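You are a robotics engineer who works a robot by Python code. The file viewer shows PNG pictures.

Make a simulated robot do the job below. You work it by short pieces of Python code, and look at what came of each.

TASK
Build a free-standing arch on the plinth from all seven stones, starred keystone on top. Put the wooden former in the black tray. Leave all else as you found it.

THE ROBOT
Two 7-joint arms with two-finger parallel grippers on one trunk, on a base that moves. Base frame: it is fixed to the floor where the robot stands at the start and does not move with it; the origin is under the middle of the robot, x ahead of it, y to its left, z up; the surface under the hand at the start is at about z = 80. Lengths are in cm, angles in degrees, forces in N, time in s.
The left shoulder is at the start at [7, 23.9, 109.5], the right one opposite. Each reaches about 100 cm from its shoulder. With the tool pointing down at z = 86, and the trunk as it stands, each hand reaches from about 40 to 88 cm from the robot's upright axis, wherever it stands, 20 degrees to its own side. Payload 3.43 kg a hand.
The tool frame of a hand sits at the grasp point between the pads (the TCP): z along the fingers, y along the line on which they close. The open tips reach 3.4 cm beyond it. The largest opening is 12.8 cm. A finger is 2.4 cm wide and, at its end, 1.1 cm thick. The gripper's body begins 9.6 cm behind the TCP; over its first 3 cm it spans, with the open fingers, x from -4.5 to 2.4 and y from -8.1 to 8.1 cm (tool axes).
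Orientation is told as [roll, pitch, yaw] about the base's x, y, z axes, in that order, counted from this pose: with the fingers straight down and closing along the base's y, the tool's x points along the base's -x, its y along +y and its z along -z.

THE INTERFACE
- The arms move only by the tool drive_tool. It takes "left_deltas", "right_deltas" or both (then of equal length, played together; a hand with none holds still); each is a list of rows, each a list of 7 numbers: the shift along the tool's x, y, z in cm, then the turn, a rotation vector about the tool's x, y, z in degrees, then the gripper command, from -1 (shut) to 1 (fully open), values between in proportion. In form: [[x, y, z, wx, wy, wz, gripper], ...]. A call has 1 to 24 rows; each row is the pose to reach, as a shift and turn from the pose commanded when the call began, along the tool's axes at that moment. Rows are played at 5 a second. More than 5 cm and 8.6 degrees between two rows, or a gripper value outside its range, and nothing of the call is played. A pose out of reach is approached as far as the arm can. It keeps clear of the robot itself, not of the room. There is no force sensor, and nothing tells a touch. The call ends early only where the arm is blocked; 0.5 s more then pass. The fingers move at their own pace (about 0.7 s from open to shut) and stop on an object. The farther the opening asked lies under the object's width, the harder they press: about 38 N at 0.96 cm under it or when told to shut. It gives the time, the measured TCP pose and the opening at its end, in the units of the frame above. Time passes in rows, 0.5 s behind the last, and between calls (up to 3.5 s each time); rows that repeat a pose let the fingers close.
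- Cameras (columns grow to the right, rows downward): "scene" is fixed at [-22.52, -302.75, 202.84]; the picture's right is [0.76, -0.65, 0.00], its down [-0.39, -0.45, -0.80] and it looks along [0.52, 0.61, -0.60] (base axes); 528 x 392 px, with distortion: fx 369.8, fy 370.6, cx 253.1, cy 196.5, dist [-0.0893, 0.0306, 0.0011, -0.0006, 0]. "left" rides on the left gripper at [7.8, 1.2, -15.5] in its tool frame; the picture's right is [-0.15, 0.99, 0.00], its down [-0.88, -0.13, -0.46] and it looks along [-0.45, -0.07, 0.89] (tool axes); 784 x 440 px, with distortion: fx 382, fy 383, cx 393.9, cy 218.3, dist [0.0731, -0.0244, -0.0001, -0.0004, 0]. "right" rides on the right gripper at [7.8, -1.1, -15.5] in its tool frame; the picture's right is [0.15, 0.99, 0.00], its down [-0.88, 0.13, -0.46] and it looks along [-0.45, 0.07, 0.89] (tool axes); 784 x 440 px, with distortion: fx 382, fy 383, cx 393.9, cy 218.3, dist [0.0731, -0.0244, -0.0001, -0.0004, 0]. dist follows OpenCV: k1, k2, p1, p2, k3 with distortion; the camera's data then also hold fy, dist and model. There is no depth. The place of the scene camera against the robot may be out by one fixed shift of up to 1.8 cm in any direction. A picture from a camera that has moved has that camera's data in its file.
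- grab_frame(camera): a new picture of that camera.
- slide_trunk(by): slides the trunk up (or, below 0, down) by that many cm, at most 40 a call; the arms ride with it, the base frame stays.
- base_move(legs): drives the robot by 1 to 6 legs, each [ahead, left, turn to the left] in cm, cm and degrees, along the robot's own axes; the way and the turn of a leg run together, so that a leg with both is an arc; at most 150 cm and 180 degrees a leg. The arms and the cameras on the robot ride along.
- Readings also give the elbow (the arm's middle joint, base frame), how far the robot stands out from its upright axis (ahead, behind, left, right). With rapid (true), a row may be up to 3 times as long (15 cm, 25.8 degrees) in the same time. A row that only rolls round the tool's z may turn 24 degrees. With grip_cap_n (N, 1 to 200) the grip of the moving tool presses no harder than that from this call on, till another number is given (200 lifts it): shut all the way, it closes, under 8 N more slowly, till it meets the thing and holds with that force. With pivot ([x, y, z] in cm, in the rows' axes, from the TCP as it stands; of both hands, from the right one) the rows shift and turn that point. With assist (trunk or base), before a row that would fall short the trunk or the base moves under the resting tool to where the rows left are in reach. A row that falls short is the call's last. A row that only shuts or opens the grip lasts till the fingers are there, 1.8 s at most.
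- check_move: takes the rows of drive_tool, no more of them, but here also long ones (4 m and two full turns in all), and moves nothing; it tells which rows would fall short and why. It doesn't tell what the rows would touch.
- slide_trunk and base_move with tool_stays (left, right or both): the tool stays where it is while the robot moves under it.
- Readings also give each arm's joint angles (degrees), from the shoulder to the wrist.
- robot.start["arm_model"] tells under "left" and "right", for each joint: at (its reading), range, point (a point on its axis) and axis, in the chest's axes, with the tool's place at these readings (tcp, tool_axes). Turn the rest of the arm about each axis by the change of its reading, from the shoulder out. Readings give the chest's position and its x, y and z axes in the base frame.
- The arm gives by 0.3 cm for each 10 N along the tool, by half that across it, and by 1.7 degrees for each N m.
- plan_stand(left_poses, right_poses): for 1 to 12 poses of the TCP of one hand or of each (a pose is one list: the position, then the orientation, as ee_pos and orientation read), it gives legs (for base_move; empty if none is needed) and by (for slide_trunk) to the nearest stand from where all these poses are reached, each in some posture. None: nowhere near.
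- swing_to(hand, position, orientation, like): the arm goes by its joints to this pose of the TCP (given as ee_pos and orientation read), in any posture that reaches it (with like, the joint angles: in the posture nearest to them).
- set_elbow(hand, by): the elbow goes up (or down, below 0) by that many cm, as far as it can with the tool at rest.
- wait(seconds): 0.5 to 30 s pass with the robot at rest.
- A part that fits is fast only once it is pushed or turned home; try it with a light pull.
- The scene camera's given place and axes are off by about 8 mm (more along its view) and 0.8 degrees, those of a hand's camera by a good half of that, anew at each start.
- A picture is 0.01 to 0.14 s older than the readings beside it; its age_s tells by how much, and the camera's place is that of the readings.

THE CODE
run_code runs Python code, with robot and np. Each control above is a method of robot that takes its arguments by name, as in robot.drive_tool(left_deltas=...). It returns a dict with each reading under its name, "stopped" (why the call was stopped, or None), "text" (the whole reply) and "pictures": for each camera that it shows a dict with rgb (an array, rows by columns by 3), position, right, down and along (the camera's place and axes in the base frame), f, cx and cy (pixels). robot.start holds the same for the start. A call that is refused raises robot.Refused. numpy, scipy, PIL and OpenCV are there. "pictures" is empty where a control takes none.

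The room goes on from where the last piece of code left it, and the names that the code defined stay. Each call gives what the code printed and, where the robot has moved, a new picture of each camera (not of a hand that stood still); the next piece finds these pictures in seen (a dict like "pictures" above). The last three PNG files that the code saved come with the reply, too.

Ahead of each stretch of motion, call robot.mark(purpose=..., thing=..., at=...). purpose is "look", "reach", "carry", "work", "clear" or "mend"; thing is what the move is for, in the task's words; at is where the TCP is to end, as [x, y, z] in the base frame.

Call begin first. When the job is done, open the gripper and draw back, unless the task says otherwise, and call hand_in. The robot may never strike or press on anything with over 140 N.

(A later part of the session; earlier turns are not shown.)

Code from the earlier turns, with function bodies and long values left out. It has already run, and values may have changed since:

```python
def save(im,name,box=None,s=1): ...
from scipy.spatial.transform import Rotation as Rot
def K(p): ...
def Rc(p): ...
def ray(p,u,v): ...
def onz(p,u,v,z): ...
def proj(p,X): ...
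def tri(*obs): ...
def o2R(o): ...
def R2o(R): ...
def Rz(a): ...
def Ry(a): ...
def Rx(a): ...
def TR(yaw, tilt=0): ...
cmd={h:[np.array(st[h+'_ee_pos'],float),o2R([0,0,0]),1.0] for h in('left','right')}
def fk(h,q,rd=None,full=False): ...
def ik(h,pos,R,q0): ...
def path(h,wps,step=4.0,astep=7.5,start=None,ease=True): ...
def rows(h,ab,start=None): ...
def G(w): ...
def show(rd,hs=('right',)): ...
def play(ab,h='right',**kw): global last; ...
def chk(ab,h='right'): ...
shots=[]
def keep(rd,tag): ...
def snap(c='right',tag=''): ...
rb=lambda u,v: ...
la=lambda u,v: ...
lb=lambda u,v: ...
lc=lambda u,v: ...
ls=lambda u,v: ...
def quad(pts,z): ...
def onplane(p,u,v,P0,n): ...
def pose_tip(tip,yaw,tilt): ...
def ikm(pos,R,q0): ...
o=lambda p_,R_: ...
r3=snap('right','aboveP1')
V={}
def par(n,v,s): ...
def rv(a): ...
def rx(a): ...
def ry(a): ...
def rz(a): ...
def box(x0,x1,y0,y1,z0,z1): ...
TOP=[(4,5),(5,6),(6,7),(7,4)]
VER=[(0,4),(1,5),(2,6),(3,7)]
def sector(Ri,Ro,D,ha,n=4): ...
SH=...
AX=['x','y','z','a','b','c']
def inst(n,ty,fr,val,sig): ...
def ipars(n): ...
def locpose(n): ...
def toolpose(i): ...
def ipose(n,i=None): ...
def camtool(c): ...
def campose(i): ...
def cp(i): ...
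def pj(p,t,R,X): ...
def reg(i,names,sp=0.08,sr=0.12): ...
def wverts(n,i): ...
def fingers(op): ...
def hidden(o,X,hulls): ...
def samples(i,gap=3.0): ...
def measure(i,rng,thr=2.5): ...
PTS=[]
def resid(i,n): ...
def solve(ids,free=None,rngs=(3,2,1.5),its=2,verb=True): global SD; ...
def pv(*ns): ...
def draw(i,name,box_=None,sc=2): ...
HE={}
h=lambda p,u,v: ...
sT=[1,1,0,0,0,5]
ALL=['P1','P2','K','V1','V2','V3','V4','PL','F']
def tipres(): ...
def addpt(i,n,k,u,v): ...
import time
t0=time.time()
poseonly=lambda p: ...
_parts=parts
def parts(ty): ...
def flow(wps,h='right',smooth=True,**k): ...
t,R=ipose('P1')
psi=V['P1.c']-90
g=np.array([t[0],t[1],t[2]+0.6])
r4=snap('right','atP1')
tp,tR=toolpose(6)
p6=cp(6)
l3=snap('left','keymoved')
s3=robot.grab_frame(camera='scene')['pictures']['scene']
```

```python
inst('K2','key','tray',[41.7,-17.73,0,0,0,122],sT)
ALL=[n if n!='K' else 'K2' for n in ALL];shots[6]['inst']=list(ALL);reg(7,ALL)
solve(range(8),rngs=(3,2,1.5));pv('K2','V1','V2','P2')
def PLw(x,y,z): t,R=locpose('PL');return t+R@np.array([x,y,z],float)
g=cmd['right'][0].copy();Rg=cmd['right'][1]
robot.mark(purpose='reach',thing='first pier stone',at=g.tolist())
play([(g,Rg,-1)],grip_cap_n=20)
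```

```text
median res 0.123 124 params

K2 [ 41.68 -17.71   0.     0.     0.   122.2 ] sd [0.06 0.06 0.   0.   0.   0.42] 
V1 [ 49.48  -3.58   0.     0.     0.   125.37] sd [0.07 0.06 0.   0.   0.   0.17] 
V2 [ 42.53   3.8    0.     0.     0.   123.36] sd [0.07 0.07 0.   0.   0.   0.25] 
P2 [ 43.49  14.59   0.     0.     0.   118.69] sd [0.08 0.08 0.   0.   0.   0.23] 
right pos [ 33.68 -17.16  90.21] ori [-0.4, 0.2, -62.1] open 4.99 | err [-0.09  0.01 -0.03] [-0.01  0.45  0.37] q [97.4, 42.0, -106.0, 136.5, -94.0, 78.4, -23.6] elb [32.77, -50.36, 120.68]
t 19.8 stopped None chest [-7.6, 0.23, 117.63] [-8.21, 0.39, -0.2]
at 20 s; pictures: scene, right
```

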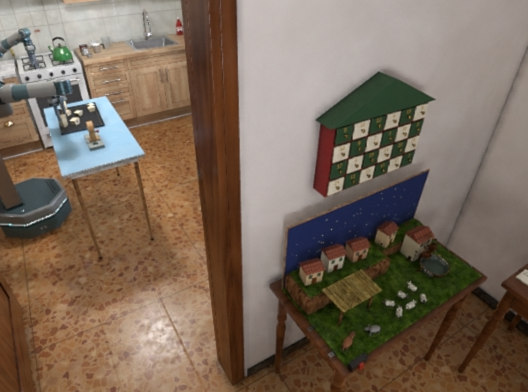

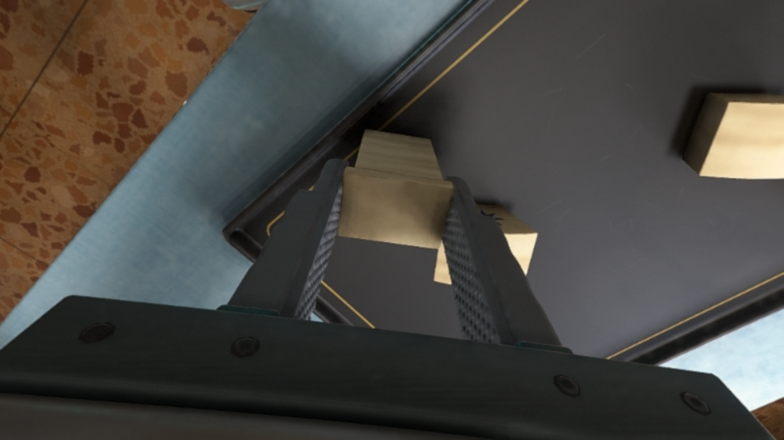

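```python
snap('right','P1 gripped')
inst('K3','key','tray',[41.7,-18.3,0,0,0,122],sT);ALL=[n if n!='K2' else 'K3' for n in ALL]
# held frame: x along tool y, y along tool x, z = -tool z
inst('hP1','pier','tool',[0,0,-0.65,0,0,0],[.05,.3,.3,2,2,.5])
ALL.remove('P1');reg(8,ALL+['hP1'])
solve([8],free=lambda p:p.split('.')[0] in('K3','hP1','s8'),rngs=(5,3,2,1.5));pv('K3','hP1','s8')
psiA=V['PL.c']-90
tg=PLw(0,V['S']+0.5,V['H']+0.65+1.26+3.3)
print(tg)
robot.mark(purpose='carry',thing='first pier stone to the near socket',at=PLw(0,V['S'],V['H']+0.65).tolist())
play(flow([(g+[0,0,2.5],Rg,-1,1.5),(g+[0,-1,7],Rg,-1,2.5),(tg+[1,7,1.6],TR(psiA+4),-1,4),(tg,TR(psiA),-1,2.2)]))
snap('right','P1 over socket');reg(9,['PL','F','hP1','K3'])
solve([9],free=lambda p:p.split('.')[0] in('PL','hP1'),rngs=(6,4))
solve(range(10),rngs=(3,2,1.5));pv('right','PL','F','hP1','s9');pv(*sum(SH.values(),[]),'zt')
draw(9,'a.png')
```

```text
shot 8 P1 gripped
median res 0.172 15 params

K3 [ 41.96 -18.33   0.     0.     0.   122.1 ] sd [0.04 0.03 0.   0.   0.   0.51] 
hP1 [ 0.   -0.11 -0.74  0.13  0.5   0.02] sd [0.01 0.02 0.04 0.13 0.19 0.22] 
s8 [-0.05  0.01  0.07  0.04  0.    0.03] sd [0.04 0.03 0.04 0.1  0.1  0.1 ] 
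[ 43.22 -49.11  95.41]
right pos [ 43.16 -49.05  95.31] ori [0.0, -0.3, -100.4] open 4.99 | err [-0.06  0.06 -0.1 ] [-0.3   0.05 -0.28] q [104.3, 75.2, -104.9, 108.6, -87.2, 87.8, -46.8] elb [13.01, -64.53, 120.25]
t 24.4 stopped None chest [-7.65, -0.05, 117.56] [-8.21, 0.39, -0.2]
shot 9 P1 over socket
median res 0.241 10 params
median res 0.129 145 params

right [-0.17  0.07  0.16  0.35  0.22 -0.44] sd [0.04 0.04 0.1  0.07 0.07 0.09] 
PL [ 41.82 -56.61  82.28   0.     0.   -10.18] sd [0.06 0.06 0.17 0.   0.   0.09] 
F [-0.04  0.01  0.    0.    0.    0.01] sd [0.03 0.02 0.   0.   0.   0.13] 
hP1 [-0.01 -0.02 -0.64 -0.34  0.51 -0.01] sd [0.02 0.04 0.11 0.11 0.16 0.17] 
s9 [ 0.04  0.04  0.04  0.04 -0.02 -0.04] sd [0.06 0.05 0.06 0.11 0.1  0.08] 
Ri=5.49(0.03) Ro=8.72(0.03) D=4.18(0.01) ha=18.00(0.05) Ri=5.49(0.03) Rk=9.71(0.03) D=4.18(0.01) hk=18.04(0.07) W=3.28(0.01) Dp=4.15(0.01) Dc=4.98(0.01) H=7.94(0.02) hc=0.60(0.00) tx=3.05(0.05) ty=2.42(0.04) th=1.25(0.03) pa=9.91(0.04) pb=22.86(0.09) po=-0.02(0.02) ph=1.80(0.30) sx=3.28(0.03) sy=2.61(0.02) S=7.11(0.03) Df=3.54(0.02) Rf=5.41(0.03) zf=8.02(0.09) pw=5.97(0.06) fh=0.41(0.09) f0=-3.08(0.03) f1=4.00(0.08) fw=6.16(0.04) fa=18.62(0.80) zp=7.02(0.15) zt=80.47(0.12)
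at 24 s; pictures: scene, right, a.png
```

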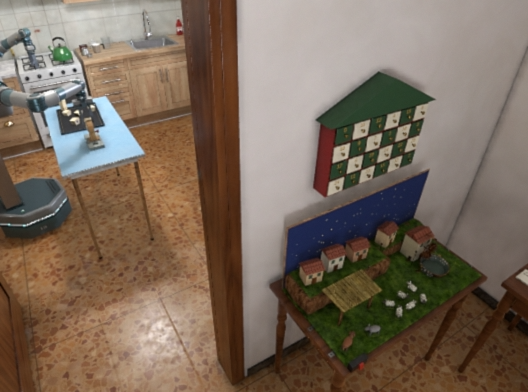

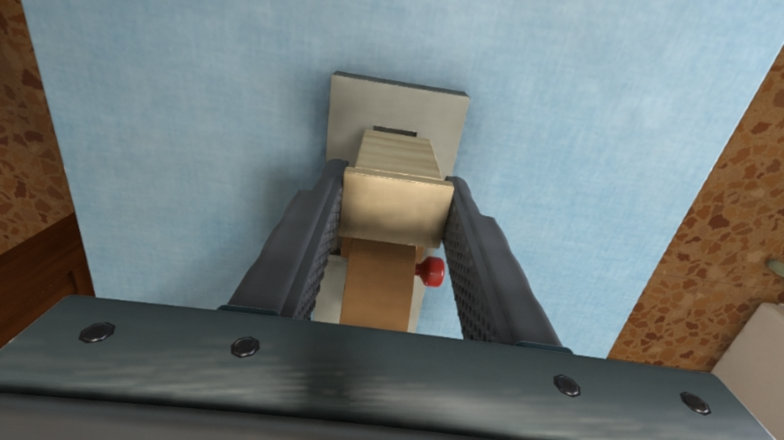

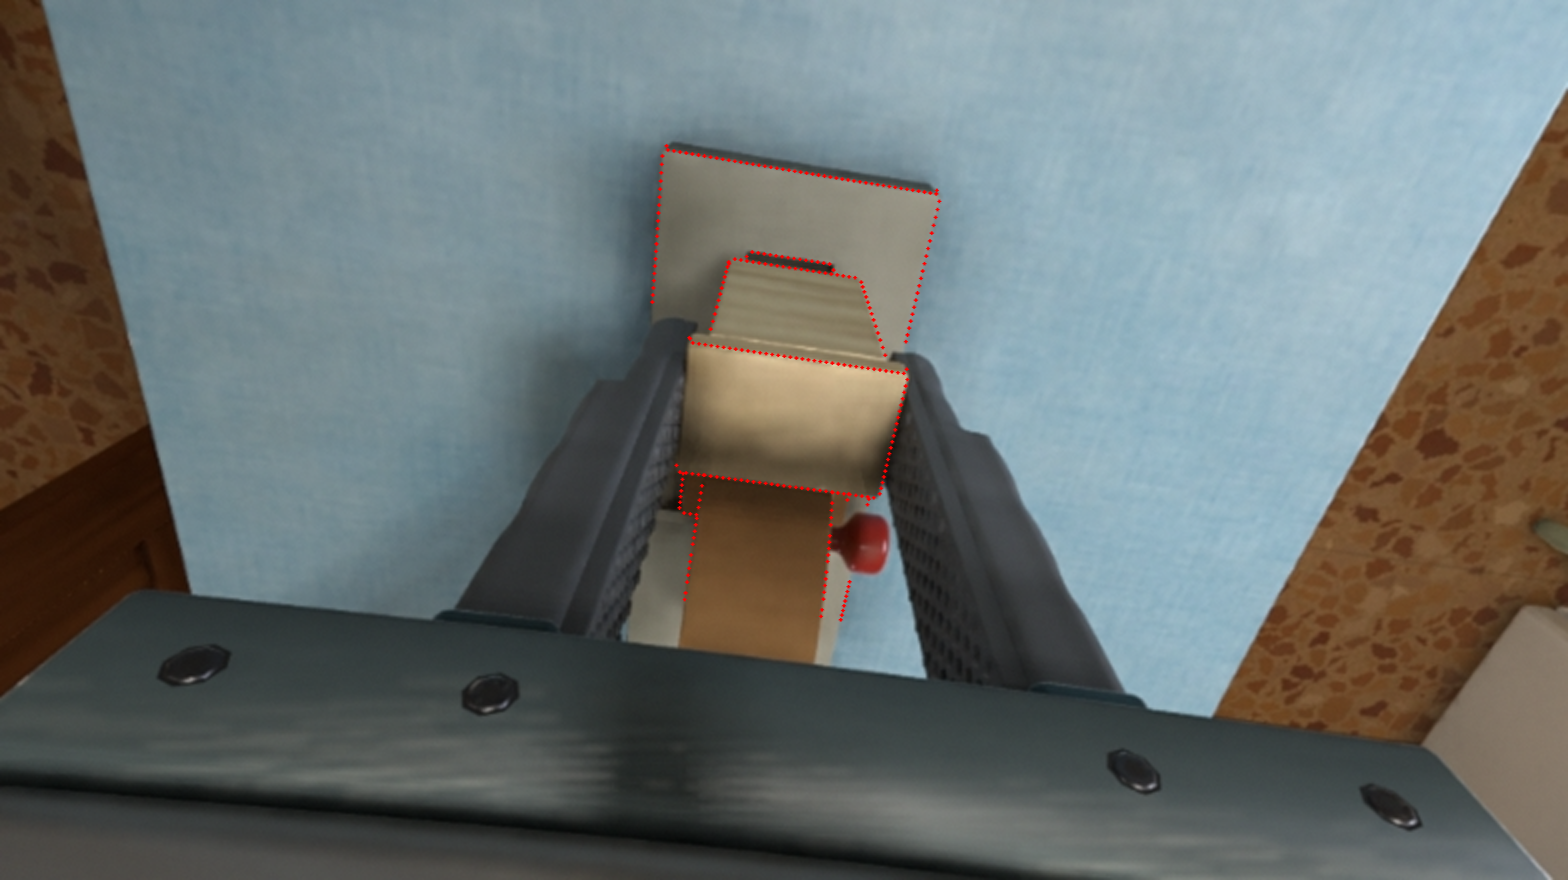

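```python
def inPL(n,i=None):
    t,R=ipose(n,i);t0,R0_=locpose('PL');return R0_.T@(t-t0),R0_.T@R
def rep(n,i=None,pt=(0,0,0)):
    t,R=inPL(n,i);print(n,'in plinth',t+R@np.array(pt,float),'rpy',Rot.from_matrix(R).as_euler('xyz',degrees=True))
def goal(n,i,tt,Rt_,base=None):
    """commanded pose that brings held thing n (as seen in shot i) to pose tt,Rt_ in plinth frame"""
    t,R=ipose(n,i);t0,R0_=locpose('PL');tw=t0+R0_@np.array(tt,float);Rw=R0_@Rt_;D=Rw@R.T
    c=base or shots[i]['cmd'];return tw+D@(c[0]-t),D@c[1]
_snap=snap
def snap(c='right',tag=''):
    p=_snap(c,tag);shots[-1]['cmd']=(cmd[c][0].copy(),cmd[c][1].copy());return p
shots[9]['cmd']=(cmd['right'][0].copy(),cmd['right'][1].copy())
ten=(0,0,-V['H']-V['th'])
rep('hP1',9);rep('hP1',9,ten)
p_,R_=goal('hP1',9,[0,V['S'],V['H']+V['th']+0.45],np.eye(3));print(p_,R2o(R_))
play(flow([(p_,R_,-1,1.0)]))
snap('right','P1 at mouth');reg(10,['PL','F','hP1'])
solve(range(11),rngs=(3,2,1.5));pv('right','PL','F','hP1','s10');rep('hP1',10);rep('hP1',10,ten)
draw(10,'a.png',(280,40,520,340),4)
```

```text
hP1 in plinth [ 0.08  7.64 12.45] rpy [-0.48  0.4  -0.07]
hP1 in plinth [0.01 7.56 3.26] rpy [-0.48  0.4  -0.07]
[ 43.05 -49.61  92.6 ] [   0.4     0.48 -100.04]
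right pos [ 43.06 -49.65  92.46] ori [0.2, 0.2, -100.4] open 4.99 | err [ 0.01 -0.04 -0.14] [-0.24  0.25 -0.36] q [102.0, 75.6, -107.0, 108.3, -88.9, 83.5, -47.5] elb [12.55, -64.94, 119.72]
t 25.8 stopped None chest [-7.58, -0.17, 117.9] [-8.21, 0.39, -0.2]
shot 10 P1 at mouth
median res 0.137 151 params

right [-0.16  0.07  0.13  0.38  0.24 -0.43] sd [0.04 0.04 0.1  0.07 0.07 0.09] 
PL [ 41.83 -56.66  82.23   0.     0.   -10.19] sd [0.05 0.06 0.15 0.   0.   0.09] 
F [-0.03 -0.    0.    0.    0.    0.03] sd [0.02 0.02 0.   0.   0.   0.13] 
hP1 [-0.01 -0.01 -0.66 -0.4   0.58 -0.  ] sd [0.02 0.04 0.1  0.1  0.13 0.15] 
s10 [-0.02  0.11  0.06  0.09  0.03  0.03] sd [0.05 0.04 0.05 0.11 0.09 0.08] 
hP1 in plinth [0.09 7.23 9.64] rpy [-0.13  0.4  -0.09]
hP1 in plinth [0.03 7.21 0.45] rpy [-0.13  0.4  -0.09]
at 26 s; pictures: scene, right, a.png
```

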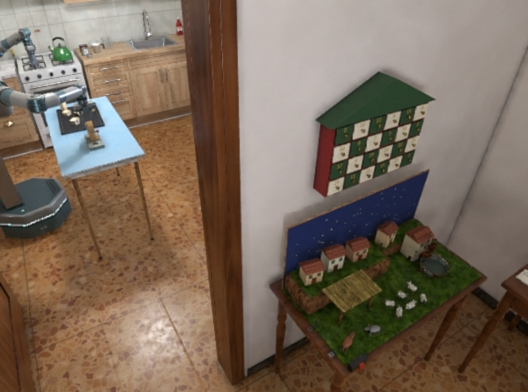

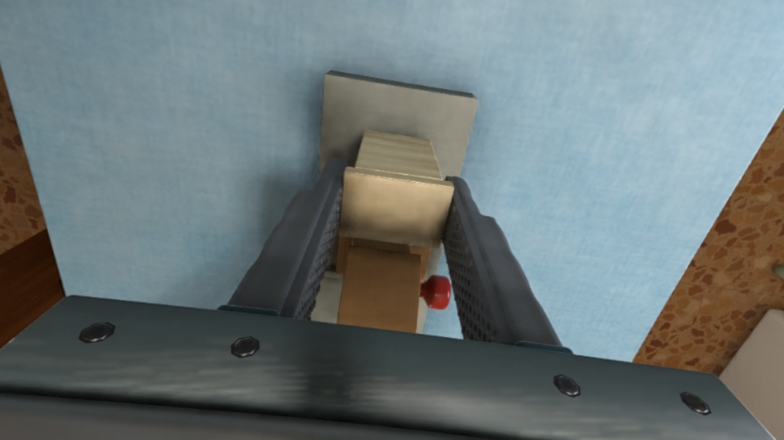

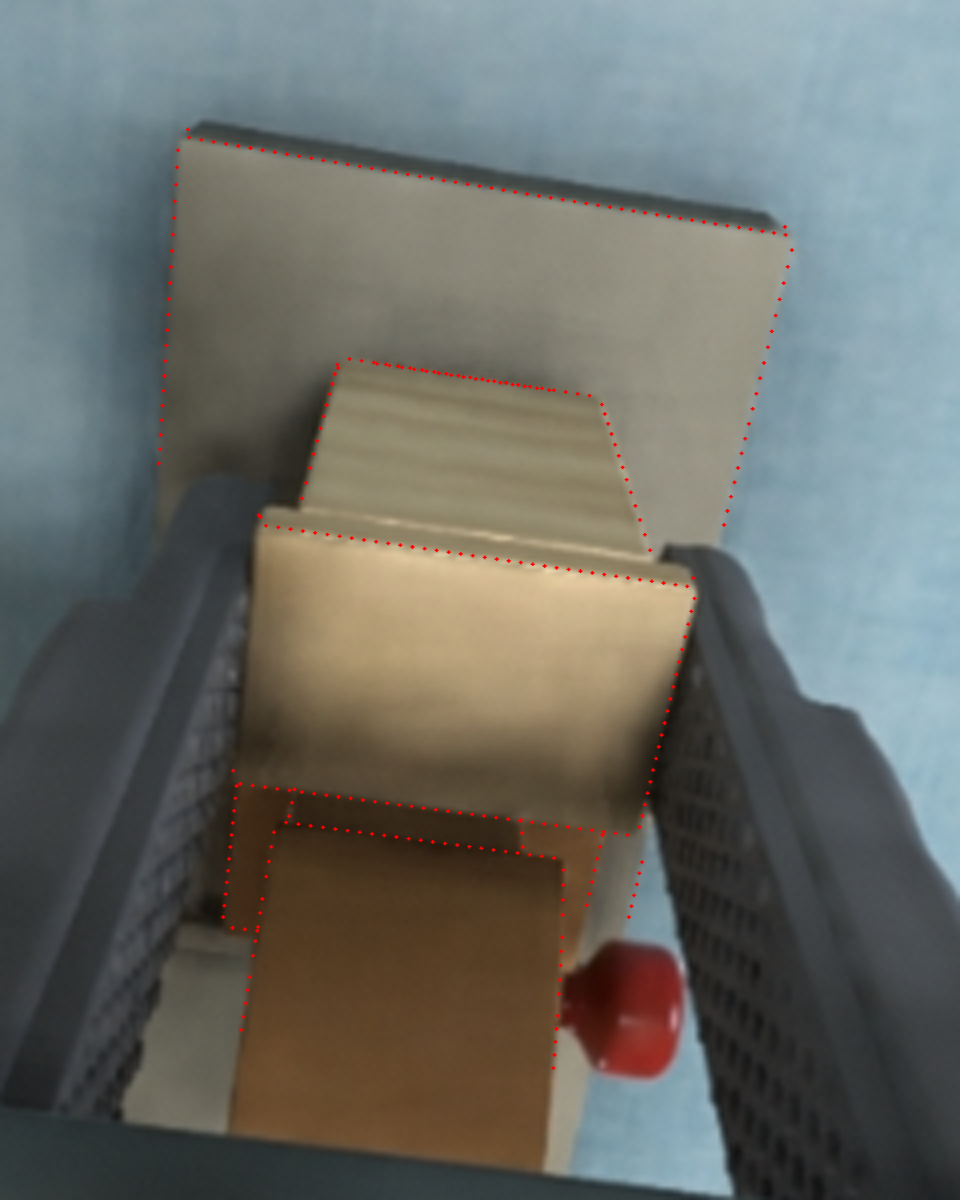

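```python
pa,Ra=goal('hP1',10,[0,V['S'],V['H']+V['th']+0.15],np.eye(3));pb,Rb=goal('hP1',10,[0,V['S'],V['H']-0.05],np.eye(3))
play(flow([(pa,Ra,-1,0.3),(pb,Rb,-1,0.35)]))
snap('right','P1 seated');reg(11,['PL','F','hP1'])
solve([11],free=lambda p:p.startswith('s11.'),rngs=(3,2,1.5));pv('s11');rep('hP1',11);rep('hP1',11,ten)
draw(11,'a.png',(280,40,520,340),4)
```

```text
right pos [ 42.83 -49.71  90.74] ori [0.5, 0.5, -99.8] open 4.99 | err [-0.1  -0.01 -0.11] [-0.05  0.31  0.15] q [100.1, 76.0, -107.4, 108.5, -90.2, 81.2, -47.9] elb [12.47, -64.99, 119.37]
t 27.8 stopped None chest [-7.59, -0.17, 117.9] [-8.21, 0.39, -0.2]
shot 11 P1 seated
median res 0.222 6 params

s11 [ 0.12  0.05  0.09  0.02 -0.06 -0.  ] sd [0.01 0.02 0.03 0.09 0.06 0.06] 
hP1 in plinth [-0.1   7.11  7.9 ] rpy [0.05 0.03 0.39]
hP1 in plinth [-0.11  7.11 -1.29] rpy [0.05 0.03 0.39]
at 28 s; pictures: scene, right, a.png
```

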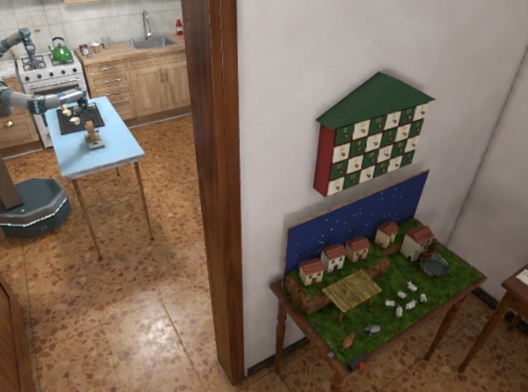

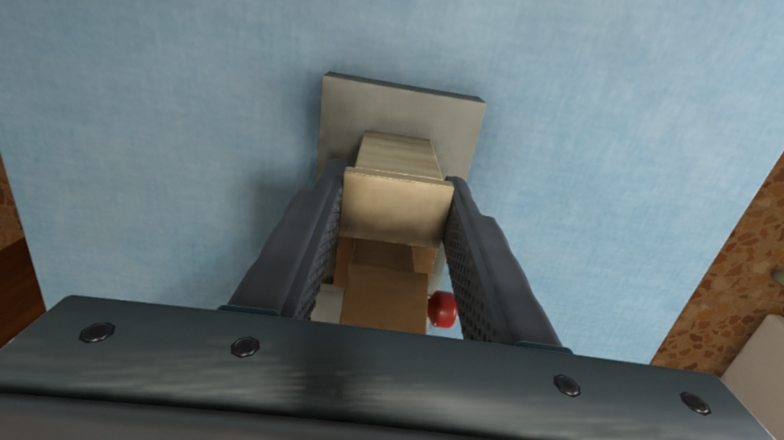

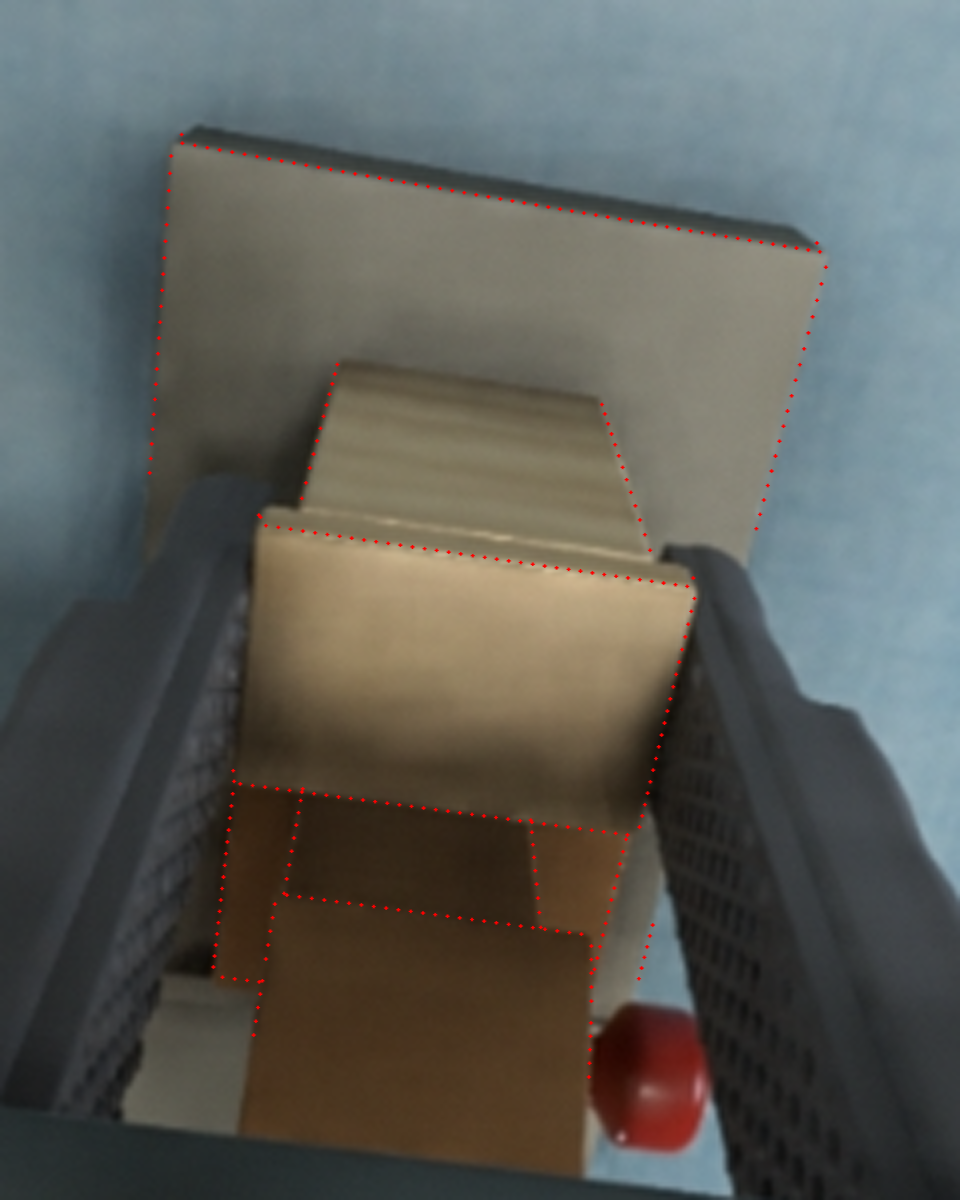

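```python
p_,R_,_=cmd['right']
t,R=ipose('P2');psi=V['P2.c']-270;g=np.array([t[0],t[1],t[2]+0.6])
ab=[(p_,R_,G(7.4))]
robot.mark(purpose='clear',thing='first pier stone',at=(p_+[0,0,6]).tolist())
play(ab)
ab=flow([(p_+[0,0,6.5],R_,G(7.4),2.5),(p_+[1,8,9],TR(-105),G(7.4),4),(g+[0,-5,9],TR(psi+3),G(7.4),4.5),(g+[0,0,6],TR(psi),G(7.4),2.5)])
chk(ab+[(g,TR(psi),0)])
robot.mark(purpose='reach',thing='second pier stone',at=g.tolist())
play(ab)
snap('right','above P2');reg(12,ALL)
solve([12],free=lambda p:p.startswith('s12.'),rngs=(4,3,2));pv('s12')
draw(12,'a.png')
```

```text
right pos [ 42.78 -49.67  90.76] ori [0.9, 0.8, -99.8] open 7.37 | err [-0.15  0.03 -0.09] [ 0.17 -0.13  0.14] q [100.0, 76.3, -107.3, 108.7, -90.2, 80.8, -48.1] elb [12.08, -64.92, 119.37]
t 28.5 stopped None chest [-7.62, -0.14, 117.9] [-8.21, 0.39, -0.2]
every row is in reach
right pos [43.38 14.4  96.35] ori [-0.1, 0.0, -151.2] open 7.37 | err [-0.14 -0.21  0.1 ] [0.09 0.05 0.19] q [103.3, -2.4, -101.8, 91.9, -77.1, 77.4, 62.9] elb [40.6, -18.91, 126.76]
t 34.4 stopped None chest [-7.6, 0.24, 117.56] [-8.21, 0.39, -0.2]
shot 12 above P2
median res 0.185 6 params

s12 [ 0.21 -0.01  0.01 -0.04 -0.19  0.01] sd [0.01 0.01 0.02 0.05 0.05 0.02]
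at 34 s; pictures: scene, right, a.png
```

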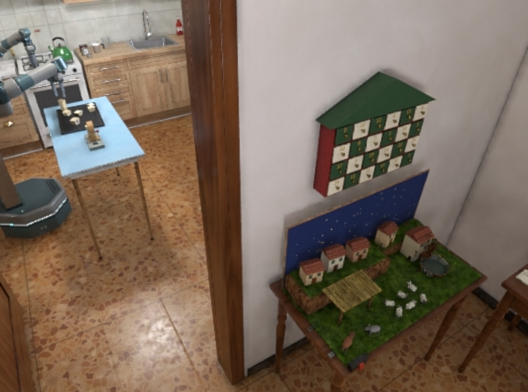

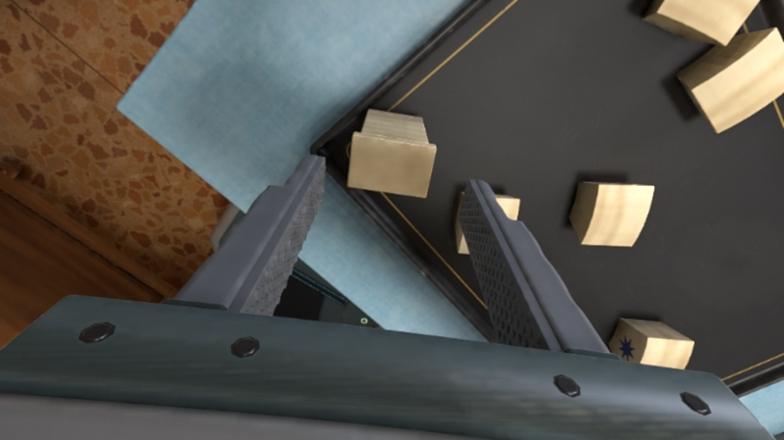

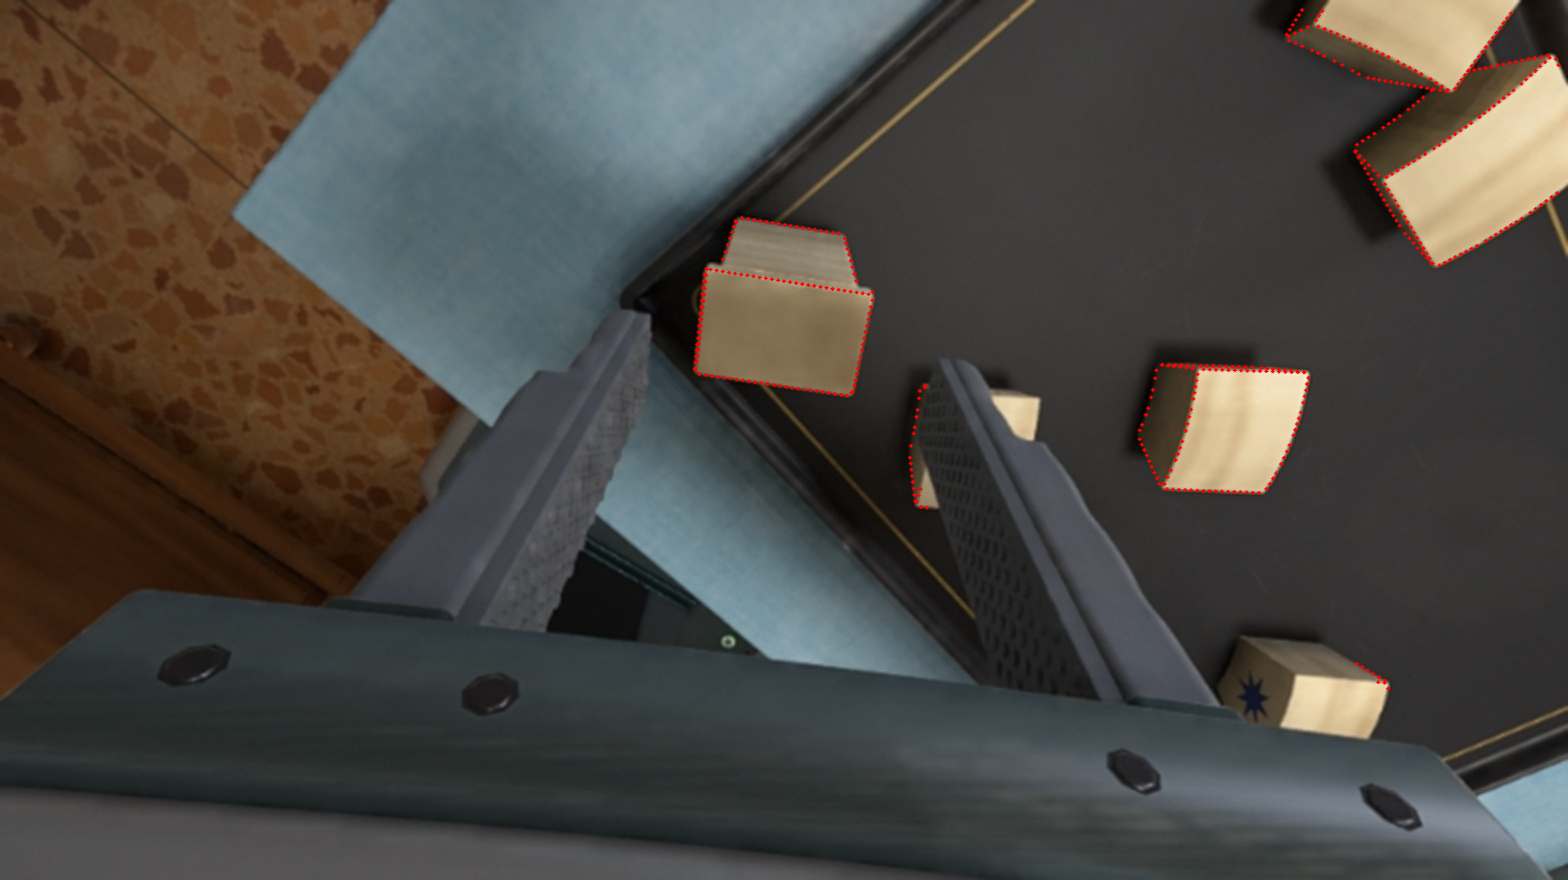

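```python
solve(range(13),rngs=(2,1.5));pv('right','P2','PL','s12','s11');pv('zt','H','S')
def relgoal(i,pos,R):
    """command so that the true tool reaches pos,R, using the cmd-to-true offset seen in shot i"""
    tp,tR=toolpose(i);c=shots[i]['cmd'];return np.array(pos)+(c[0]-tp)*0.7,R
t,R=ipose('P2');psi=V['P2.c']-270;g,Rg=relgoal(12,t+[0,0,0.65],TR(psi));print(g)
robot.mark(purpose='reach',thing='second pier stone',at=g.tolist())
play(flow([(g,Rg,G(7.2),2)])+[(g,Rg,-1)])
snap('right','P2 gripped')
inst('hP2','pier','tool',[0,0,-0.65,0,0,0],[.05,.3,.3,2,2,.5]);ALL.remove('P2');reg(13,ALL+['hP2'])
solve([13],free=lambda p:p.split('.')[0] in('hP2','s13'),rngs=(5,3,2,1.5));pv('hP2','s13')
```

```text
median res 0.142 163 params

right [-0.15  0.05  0.1   0.33  0.3  -0.46] sd [0.04 0.03 0.1  0.06 0.06 0.08] 
P2 [ 43.43  14.63   0.     0.     0.   118.63] sd [0.06 0.06 0.   0.   0.   0.17] 
PL [ 41.8  -56.66  82.18   0.     0.   -10.18] sd [0.05 0.05 0.14 0.   0.   0.08] 
s12 [ 0.1  -0.01  0.01 -0.02 -0.13  0.02] sd [0.06 0.06 0.04 0.07 0.08 0.06] 
s11 [ 0.09  0.03  0.06  0.02 -0.06  0.03] sd [0.04 0.04 0.05 0.1  0.08 0.07] 
zt=80.47(0.11) H=7.95(0.02) S=7.13(0.02) 
[43.43 14.78 90.25]
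right pos [43.48 14.58 90.35] ori [0.3, -0.3, -151.4] open 4.99 | err [ 0.05 -0.2   0.1 ] [-0.41  0.12 -0.03] q [98.5, -3.6, -105.5, 91.1, -81.5, 74.1, 63.7] elb [41.14, -18.24, 122.79]
t 37.5 stopped None chest [-7.61, 0.25, 117.56] [-8.21, 0.39, -0.2]
shot 13 P2 gripped
median res 0.177 12 params

hP2 [-0.01 -0.17 -0.89  0.78  0.3  -0.07] sd [0.02 0.02 0.04 0.09 0.23 0.2 ] 
s13 [ 0.05 -0.06  0.14 -0.09 -0.02  0.03] sd [0.02 0.02 0.03 0.08 0.06 0.05]
at 38 s; pictures: scene, right
```

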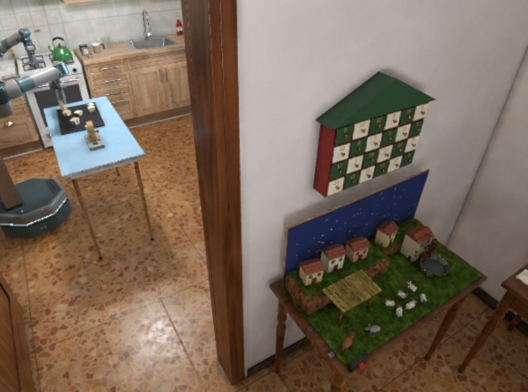

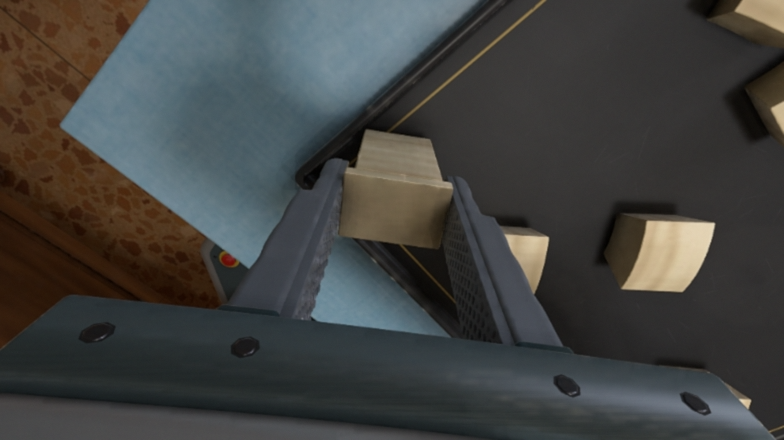

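```python
psiA=V['PL.c']-90;RA=TR(psiA)
ab=flow([(g+[0,0,2.5],Rg,-1,1.5),(g+[0,-1.5,8],Rg,-1,3),(PLw(0,22,24),TR(-108),-1,4.5),(PLw(0,9,26.5),RA,-1,4.5),(PLw(0,-6.5,26.5),RA,-1,4),(PLw(0,-8.2,24),RA,-1,2.5),(PLw(0,-8.1,20),RA,-1,2)])
chk(ab);print(len(ab))
robot.mark(purpose='carry',thing='second pier stone to the far socket',at=PLw(0,-V['S'],V['H']+0.8).tolist())
play(ab)
inst('A1','pier','plinth',[-0.08,7.12,V['H'],0,0,0.3],[.1,.1,0.03,0,0,1.5])
snap('right','P2 over socket');reg(14,['PL','F','hP2','A1'])
solve([14],free=lambda p:p.startswith('s14.'),rngs=(5,3))
solve(range(15),rngs=(2,1.5));pv('right','PL','F','hP2','A1','s14');rep('hP2',14);rep('hP2',14,ten)
draw(14,'a.png',(250,0,550,340),4)
```

```text
every row is in reach
29
right pos [ 40.51 -64.52 102.23] ori [-0.2, -0.2, -100.2] open 4.99 | err [0.14 0.11 0.05] [-0.16  0.23 -0.03] q [107.9, 83.3, -97.2, 91.8, -87.6, 100.6, -71.3] elb [6.84, -65.9, 119.75]
t 44.9 stopped None chest [-7.7, -0.15, 117.55] [-8.21, 0.39, -0.2]
shot 14 P2 over socket
median res 0.279 6 params
median res 0.15 181 params

right [-0.13  0.04  0.07  0.32  0.27 -0.48] sd [0.03 0.03 0.1  0.05 0.05 0.07] 
PL [ 41.79 -56.63  82.22   0.     0.   -10.16] sd [0.04 0.05 0.14 0.   0.   0.07] 
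F [-0.04 -0.    0.    0.    0.   -0.03] sd [0.02 0.01 0.   0.   0.   0.1 ] 
hP2 [ 0.   -0.14 -0.86  0.54  0.53 -0.19] sd [0.02 0.03 0.1  0.1  0.16 0.17] 
A1 [-0.08  7.12  7.95  0.    0.    0.3 ] sd [0 0 0 0 0 0] 
s14 [ 0.01 -0.03  0.05 -0.04 -0.02 -0.  ] sd [0.04 0.05 0.05 0.09 0.07 0.08] 
hP2 in plinth [ 0.05 -8.1  19.07] rpy [ 0.5   0.74 -0.03]
hP2 in plinth [-0.07 -8.02  9.88] rpy [ 0.5   0.74 -0.03]
at 45 s; pictures: scene, right, a.png
```

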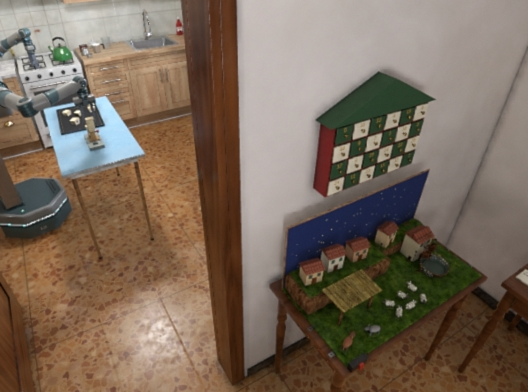

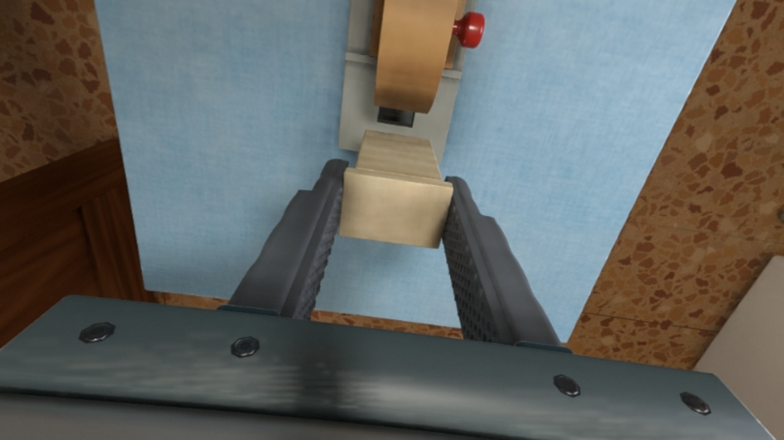

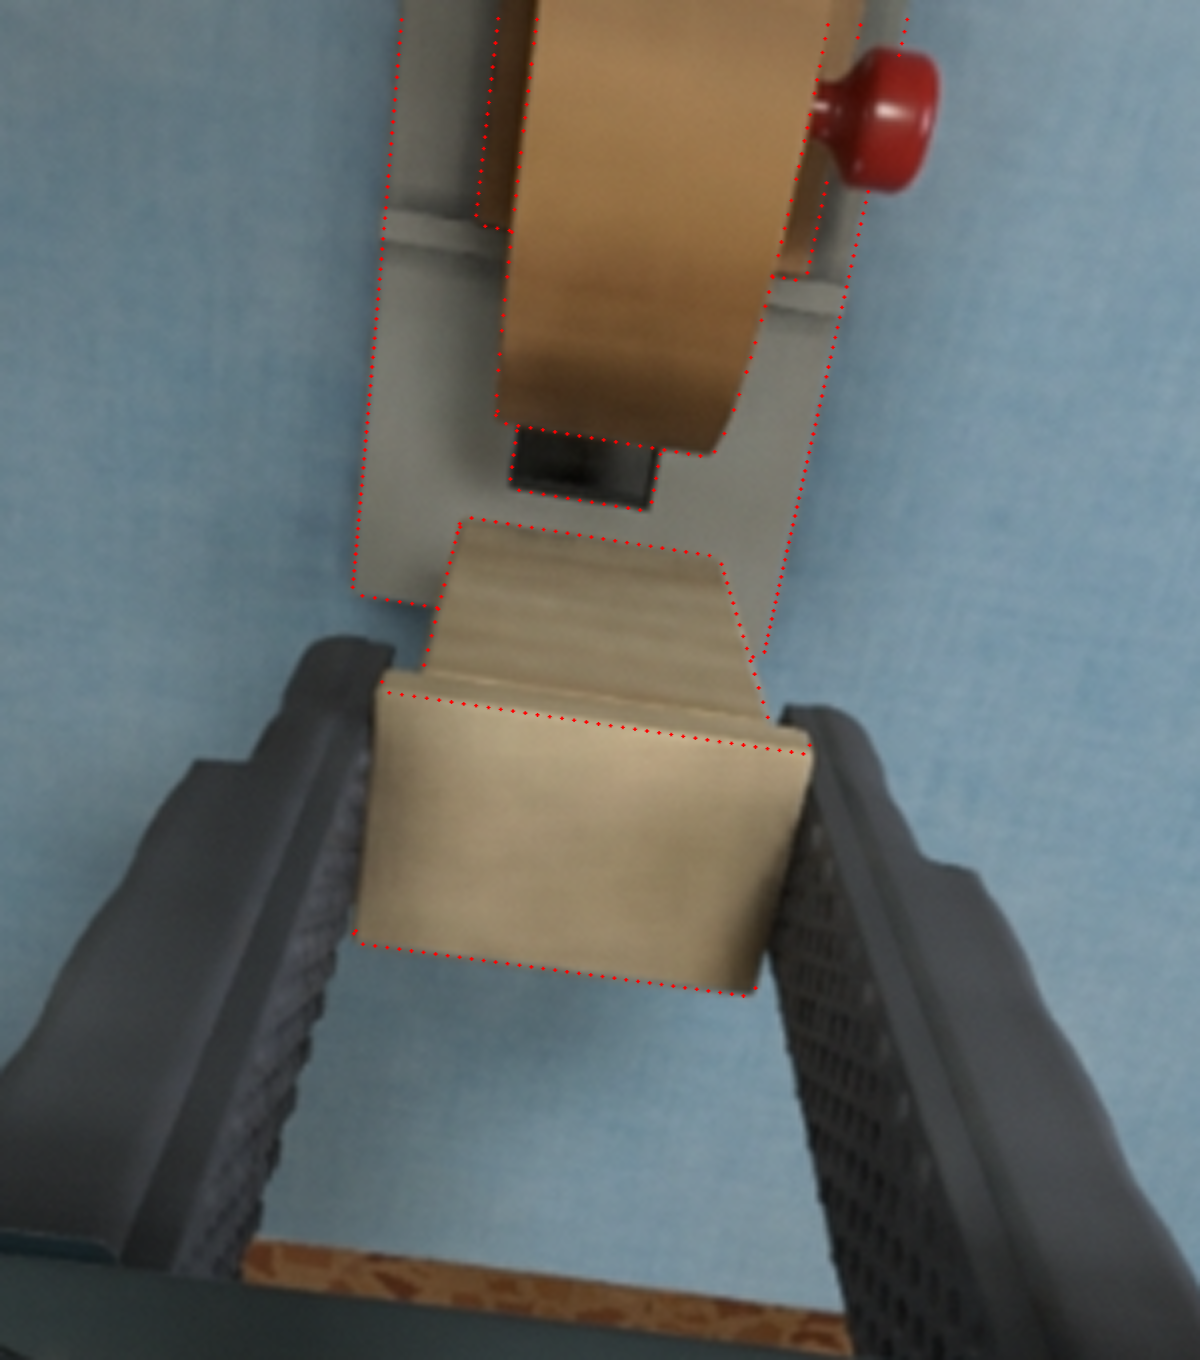

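```python
p1_,R_=goal('hP2',14,[0,-V['S']-0.3,V['H']+V['th']+3],np.eye(3));p_,R_=goal('hP2',14,[0,-V['S'],V['H']+V['th']+0.45],np.eye(3));print(p_,R2o(R_))
play(flow([(p1_,R_,-1,2),(p_,R_,-1,1.0)]))
snap('right','P2 at mouth');reg(15,['PL','F','hP2','A1'])
solve([15],free=lambda p:p.startswith('s15.'),rngs=(5,3))
solve(range(16),rngs=(2,1.5));pv('PL','F','hP2','s15');rep('hP2',15);rep('hP2',15,ten)
draw(15,'a.png',(250,0,550,300),4)
```

```text
[ 40.48 -63.65  92.77] [   0.74   -0.5  -100.14]
right pos [ 40.53 -63.69  92.79] ori [0.4, -0.6, -100.0] open 4.99 | err [ 0.05 -0.04  0.02] [-0.04  0.35  0.14] q [100.6, 84.3, -103.6, 95.1, -90.0, 86.5, -69.3] elb [6.44, -66.26, 118.27]
t 47.0 stopped None chest [-7.69, -0.04, 117.78] [-8.21, 0.39, -0.2]
shot 15 P2 at mouth
median res 0.379 6 params
median res 0.156 187 params

PL [ 41.8  -56.66  82.19   0.     0.   -10.15] sd [0.04 0.04 0.13 0.   0.   0.06] 
F [-0.05 -0.    0.    0.    0.   -0.08] sd [0.02 0.01 0.   0.   0.   0.08] 
hP2 [-0.   -0.1  -0.8   0.33  0.48 -0.14] sd [0.02 0.03 0.1  0.09 0.15 0.15] 
s15 [-0.03  0.09  0.    0.   -0.   -0.06] sd [0.04 0.04 0.04 0.11 0.06 0.08] 
hP2 in plinth [ 0.01 -7.13  9.76] rpy [-0.26 -0.11 -0.09]
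hP2 in plinth [ 0.03 -7.17  0.57] rpy [-0.26 -0.11 -0.09]
at 47 s; pictures: scene, right, a.png
```

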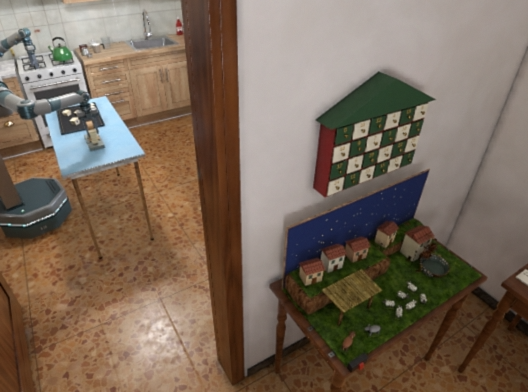

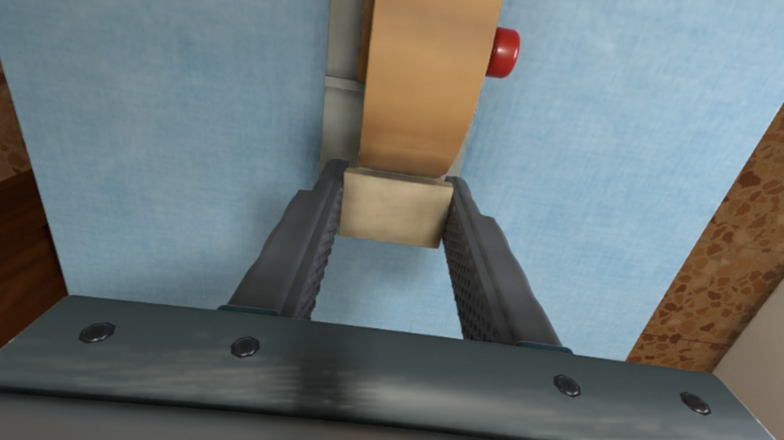

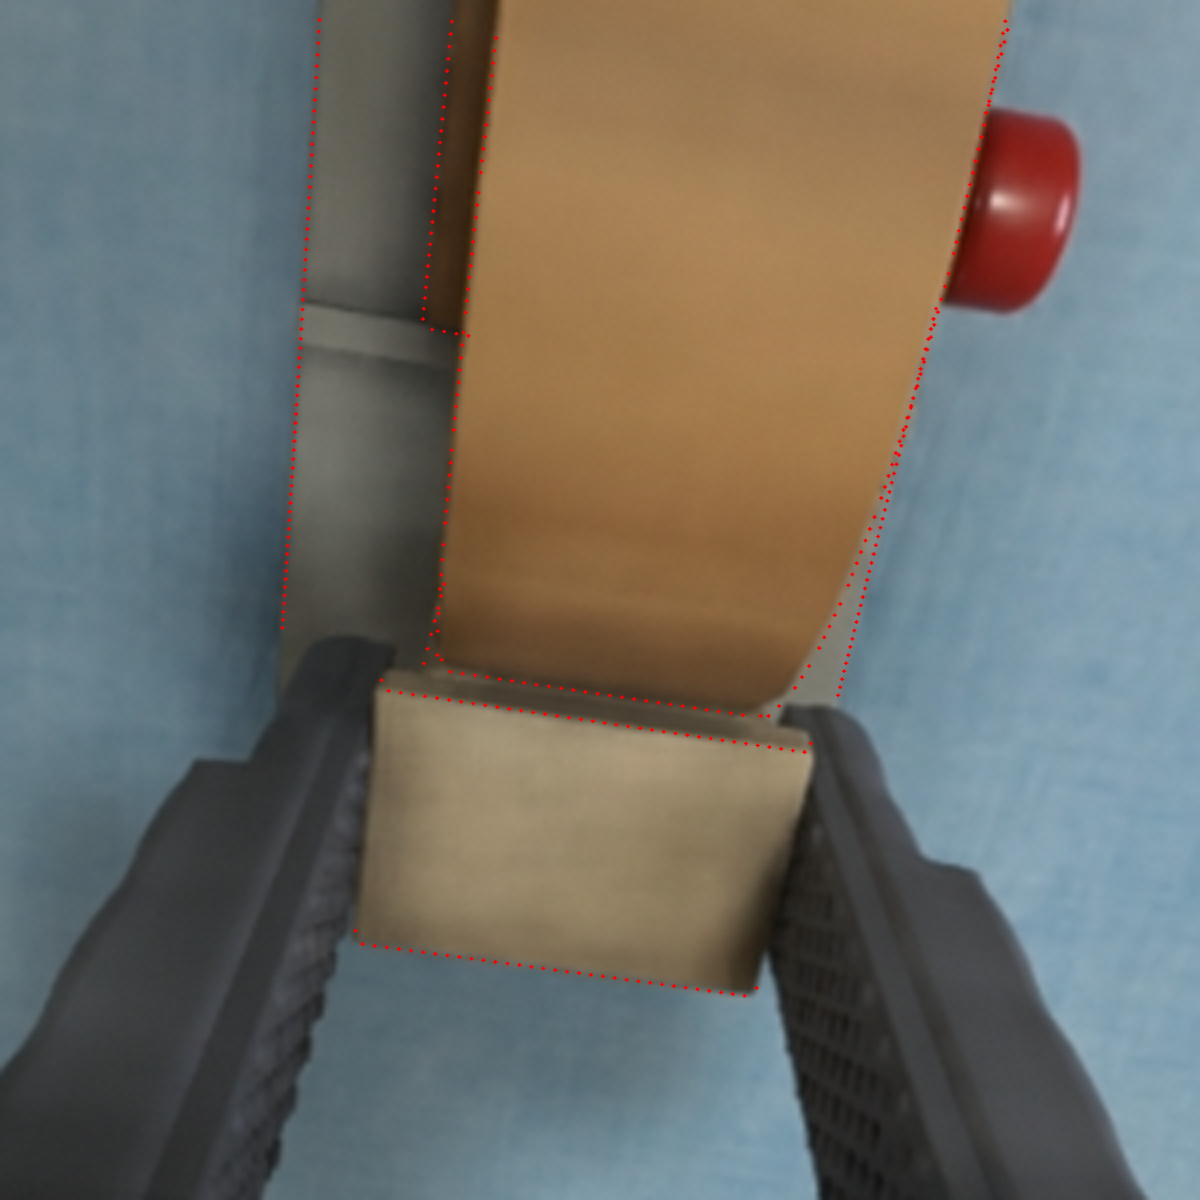

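```python
p_,R_,_=cmd['right'];d=locpose('PL')[1]@np.array([-0.02,0.04,0])
play(flow([(p_+d+[0,0,-0.4],R_,-1,0.4),(p_+d+[0,0,-1.83],R_,-1,0.36)]))
snap('right','P2 seated');reg(16,['PL','F','hP2','A1'])
solve([16],free=lambda p:p.startswith('s16.'),rngs=(5,3,2,1.5));pv('s16');rep('hP2',16);rep('hP2',16,ten)
draw(16,'a.png',(250,0,550,300),4)
```

```text
right pos [ 40.5  -63.74  91.06] ori [0.4, -0.6, -100.1] open 4.99 | err [ 0.03 -0.14  0.12] [-0.04  0.35  0.04] q [98.7, 84.2, -104.3, 95.0, -90.4, 83.9, -69.2] elb [6.57, -65.94, 118.01]
t 48.8 stopped None chest [-7.69, -0.03, 117.78] [-8.21, 0.39, -0.2]
shot 16 P2 seated
median res 0.28 6 params

s16 [ 0.02  0.07  0.    0.01 -0.09 -0.08] sd [0.01 0.01 0.02 0.11 0.04 0.07] 
hP2 in plinth [-0.02 -7.14  8.01] rpy [-0.24 -0.12 -0.06]
hP2 in plinth [ 0.   -7.18 -1.18] rpy [-0.24 -0.12 -0.06]
at 49 s; pictures: scene, right, a.png
```

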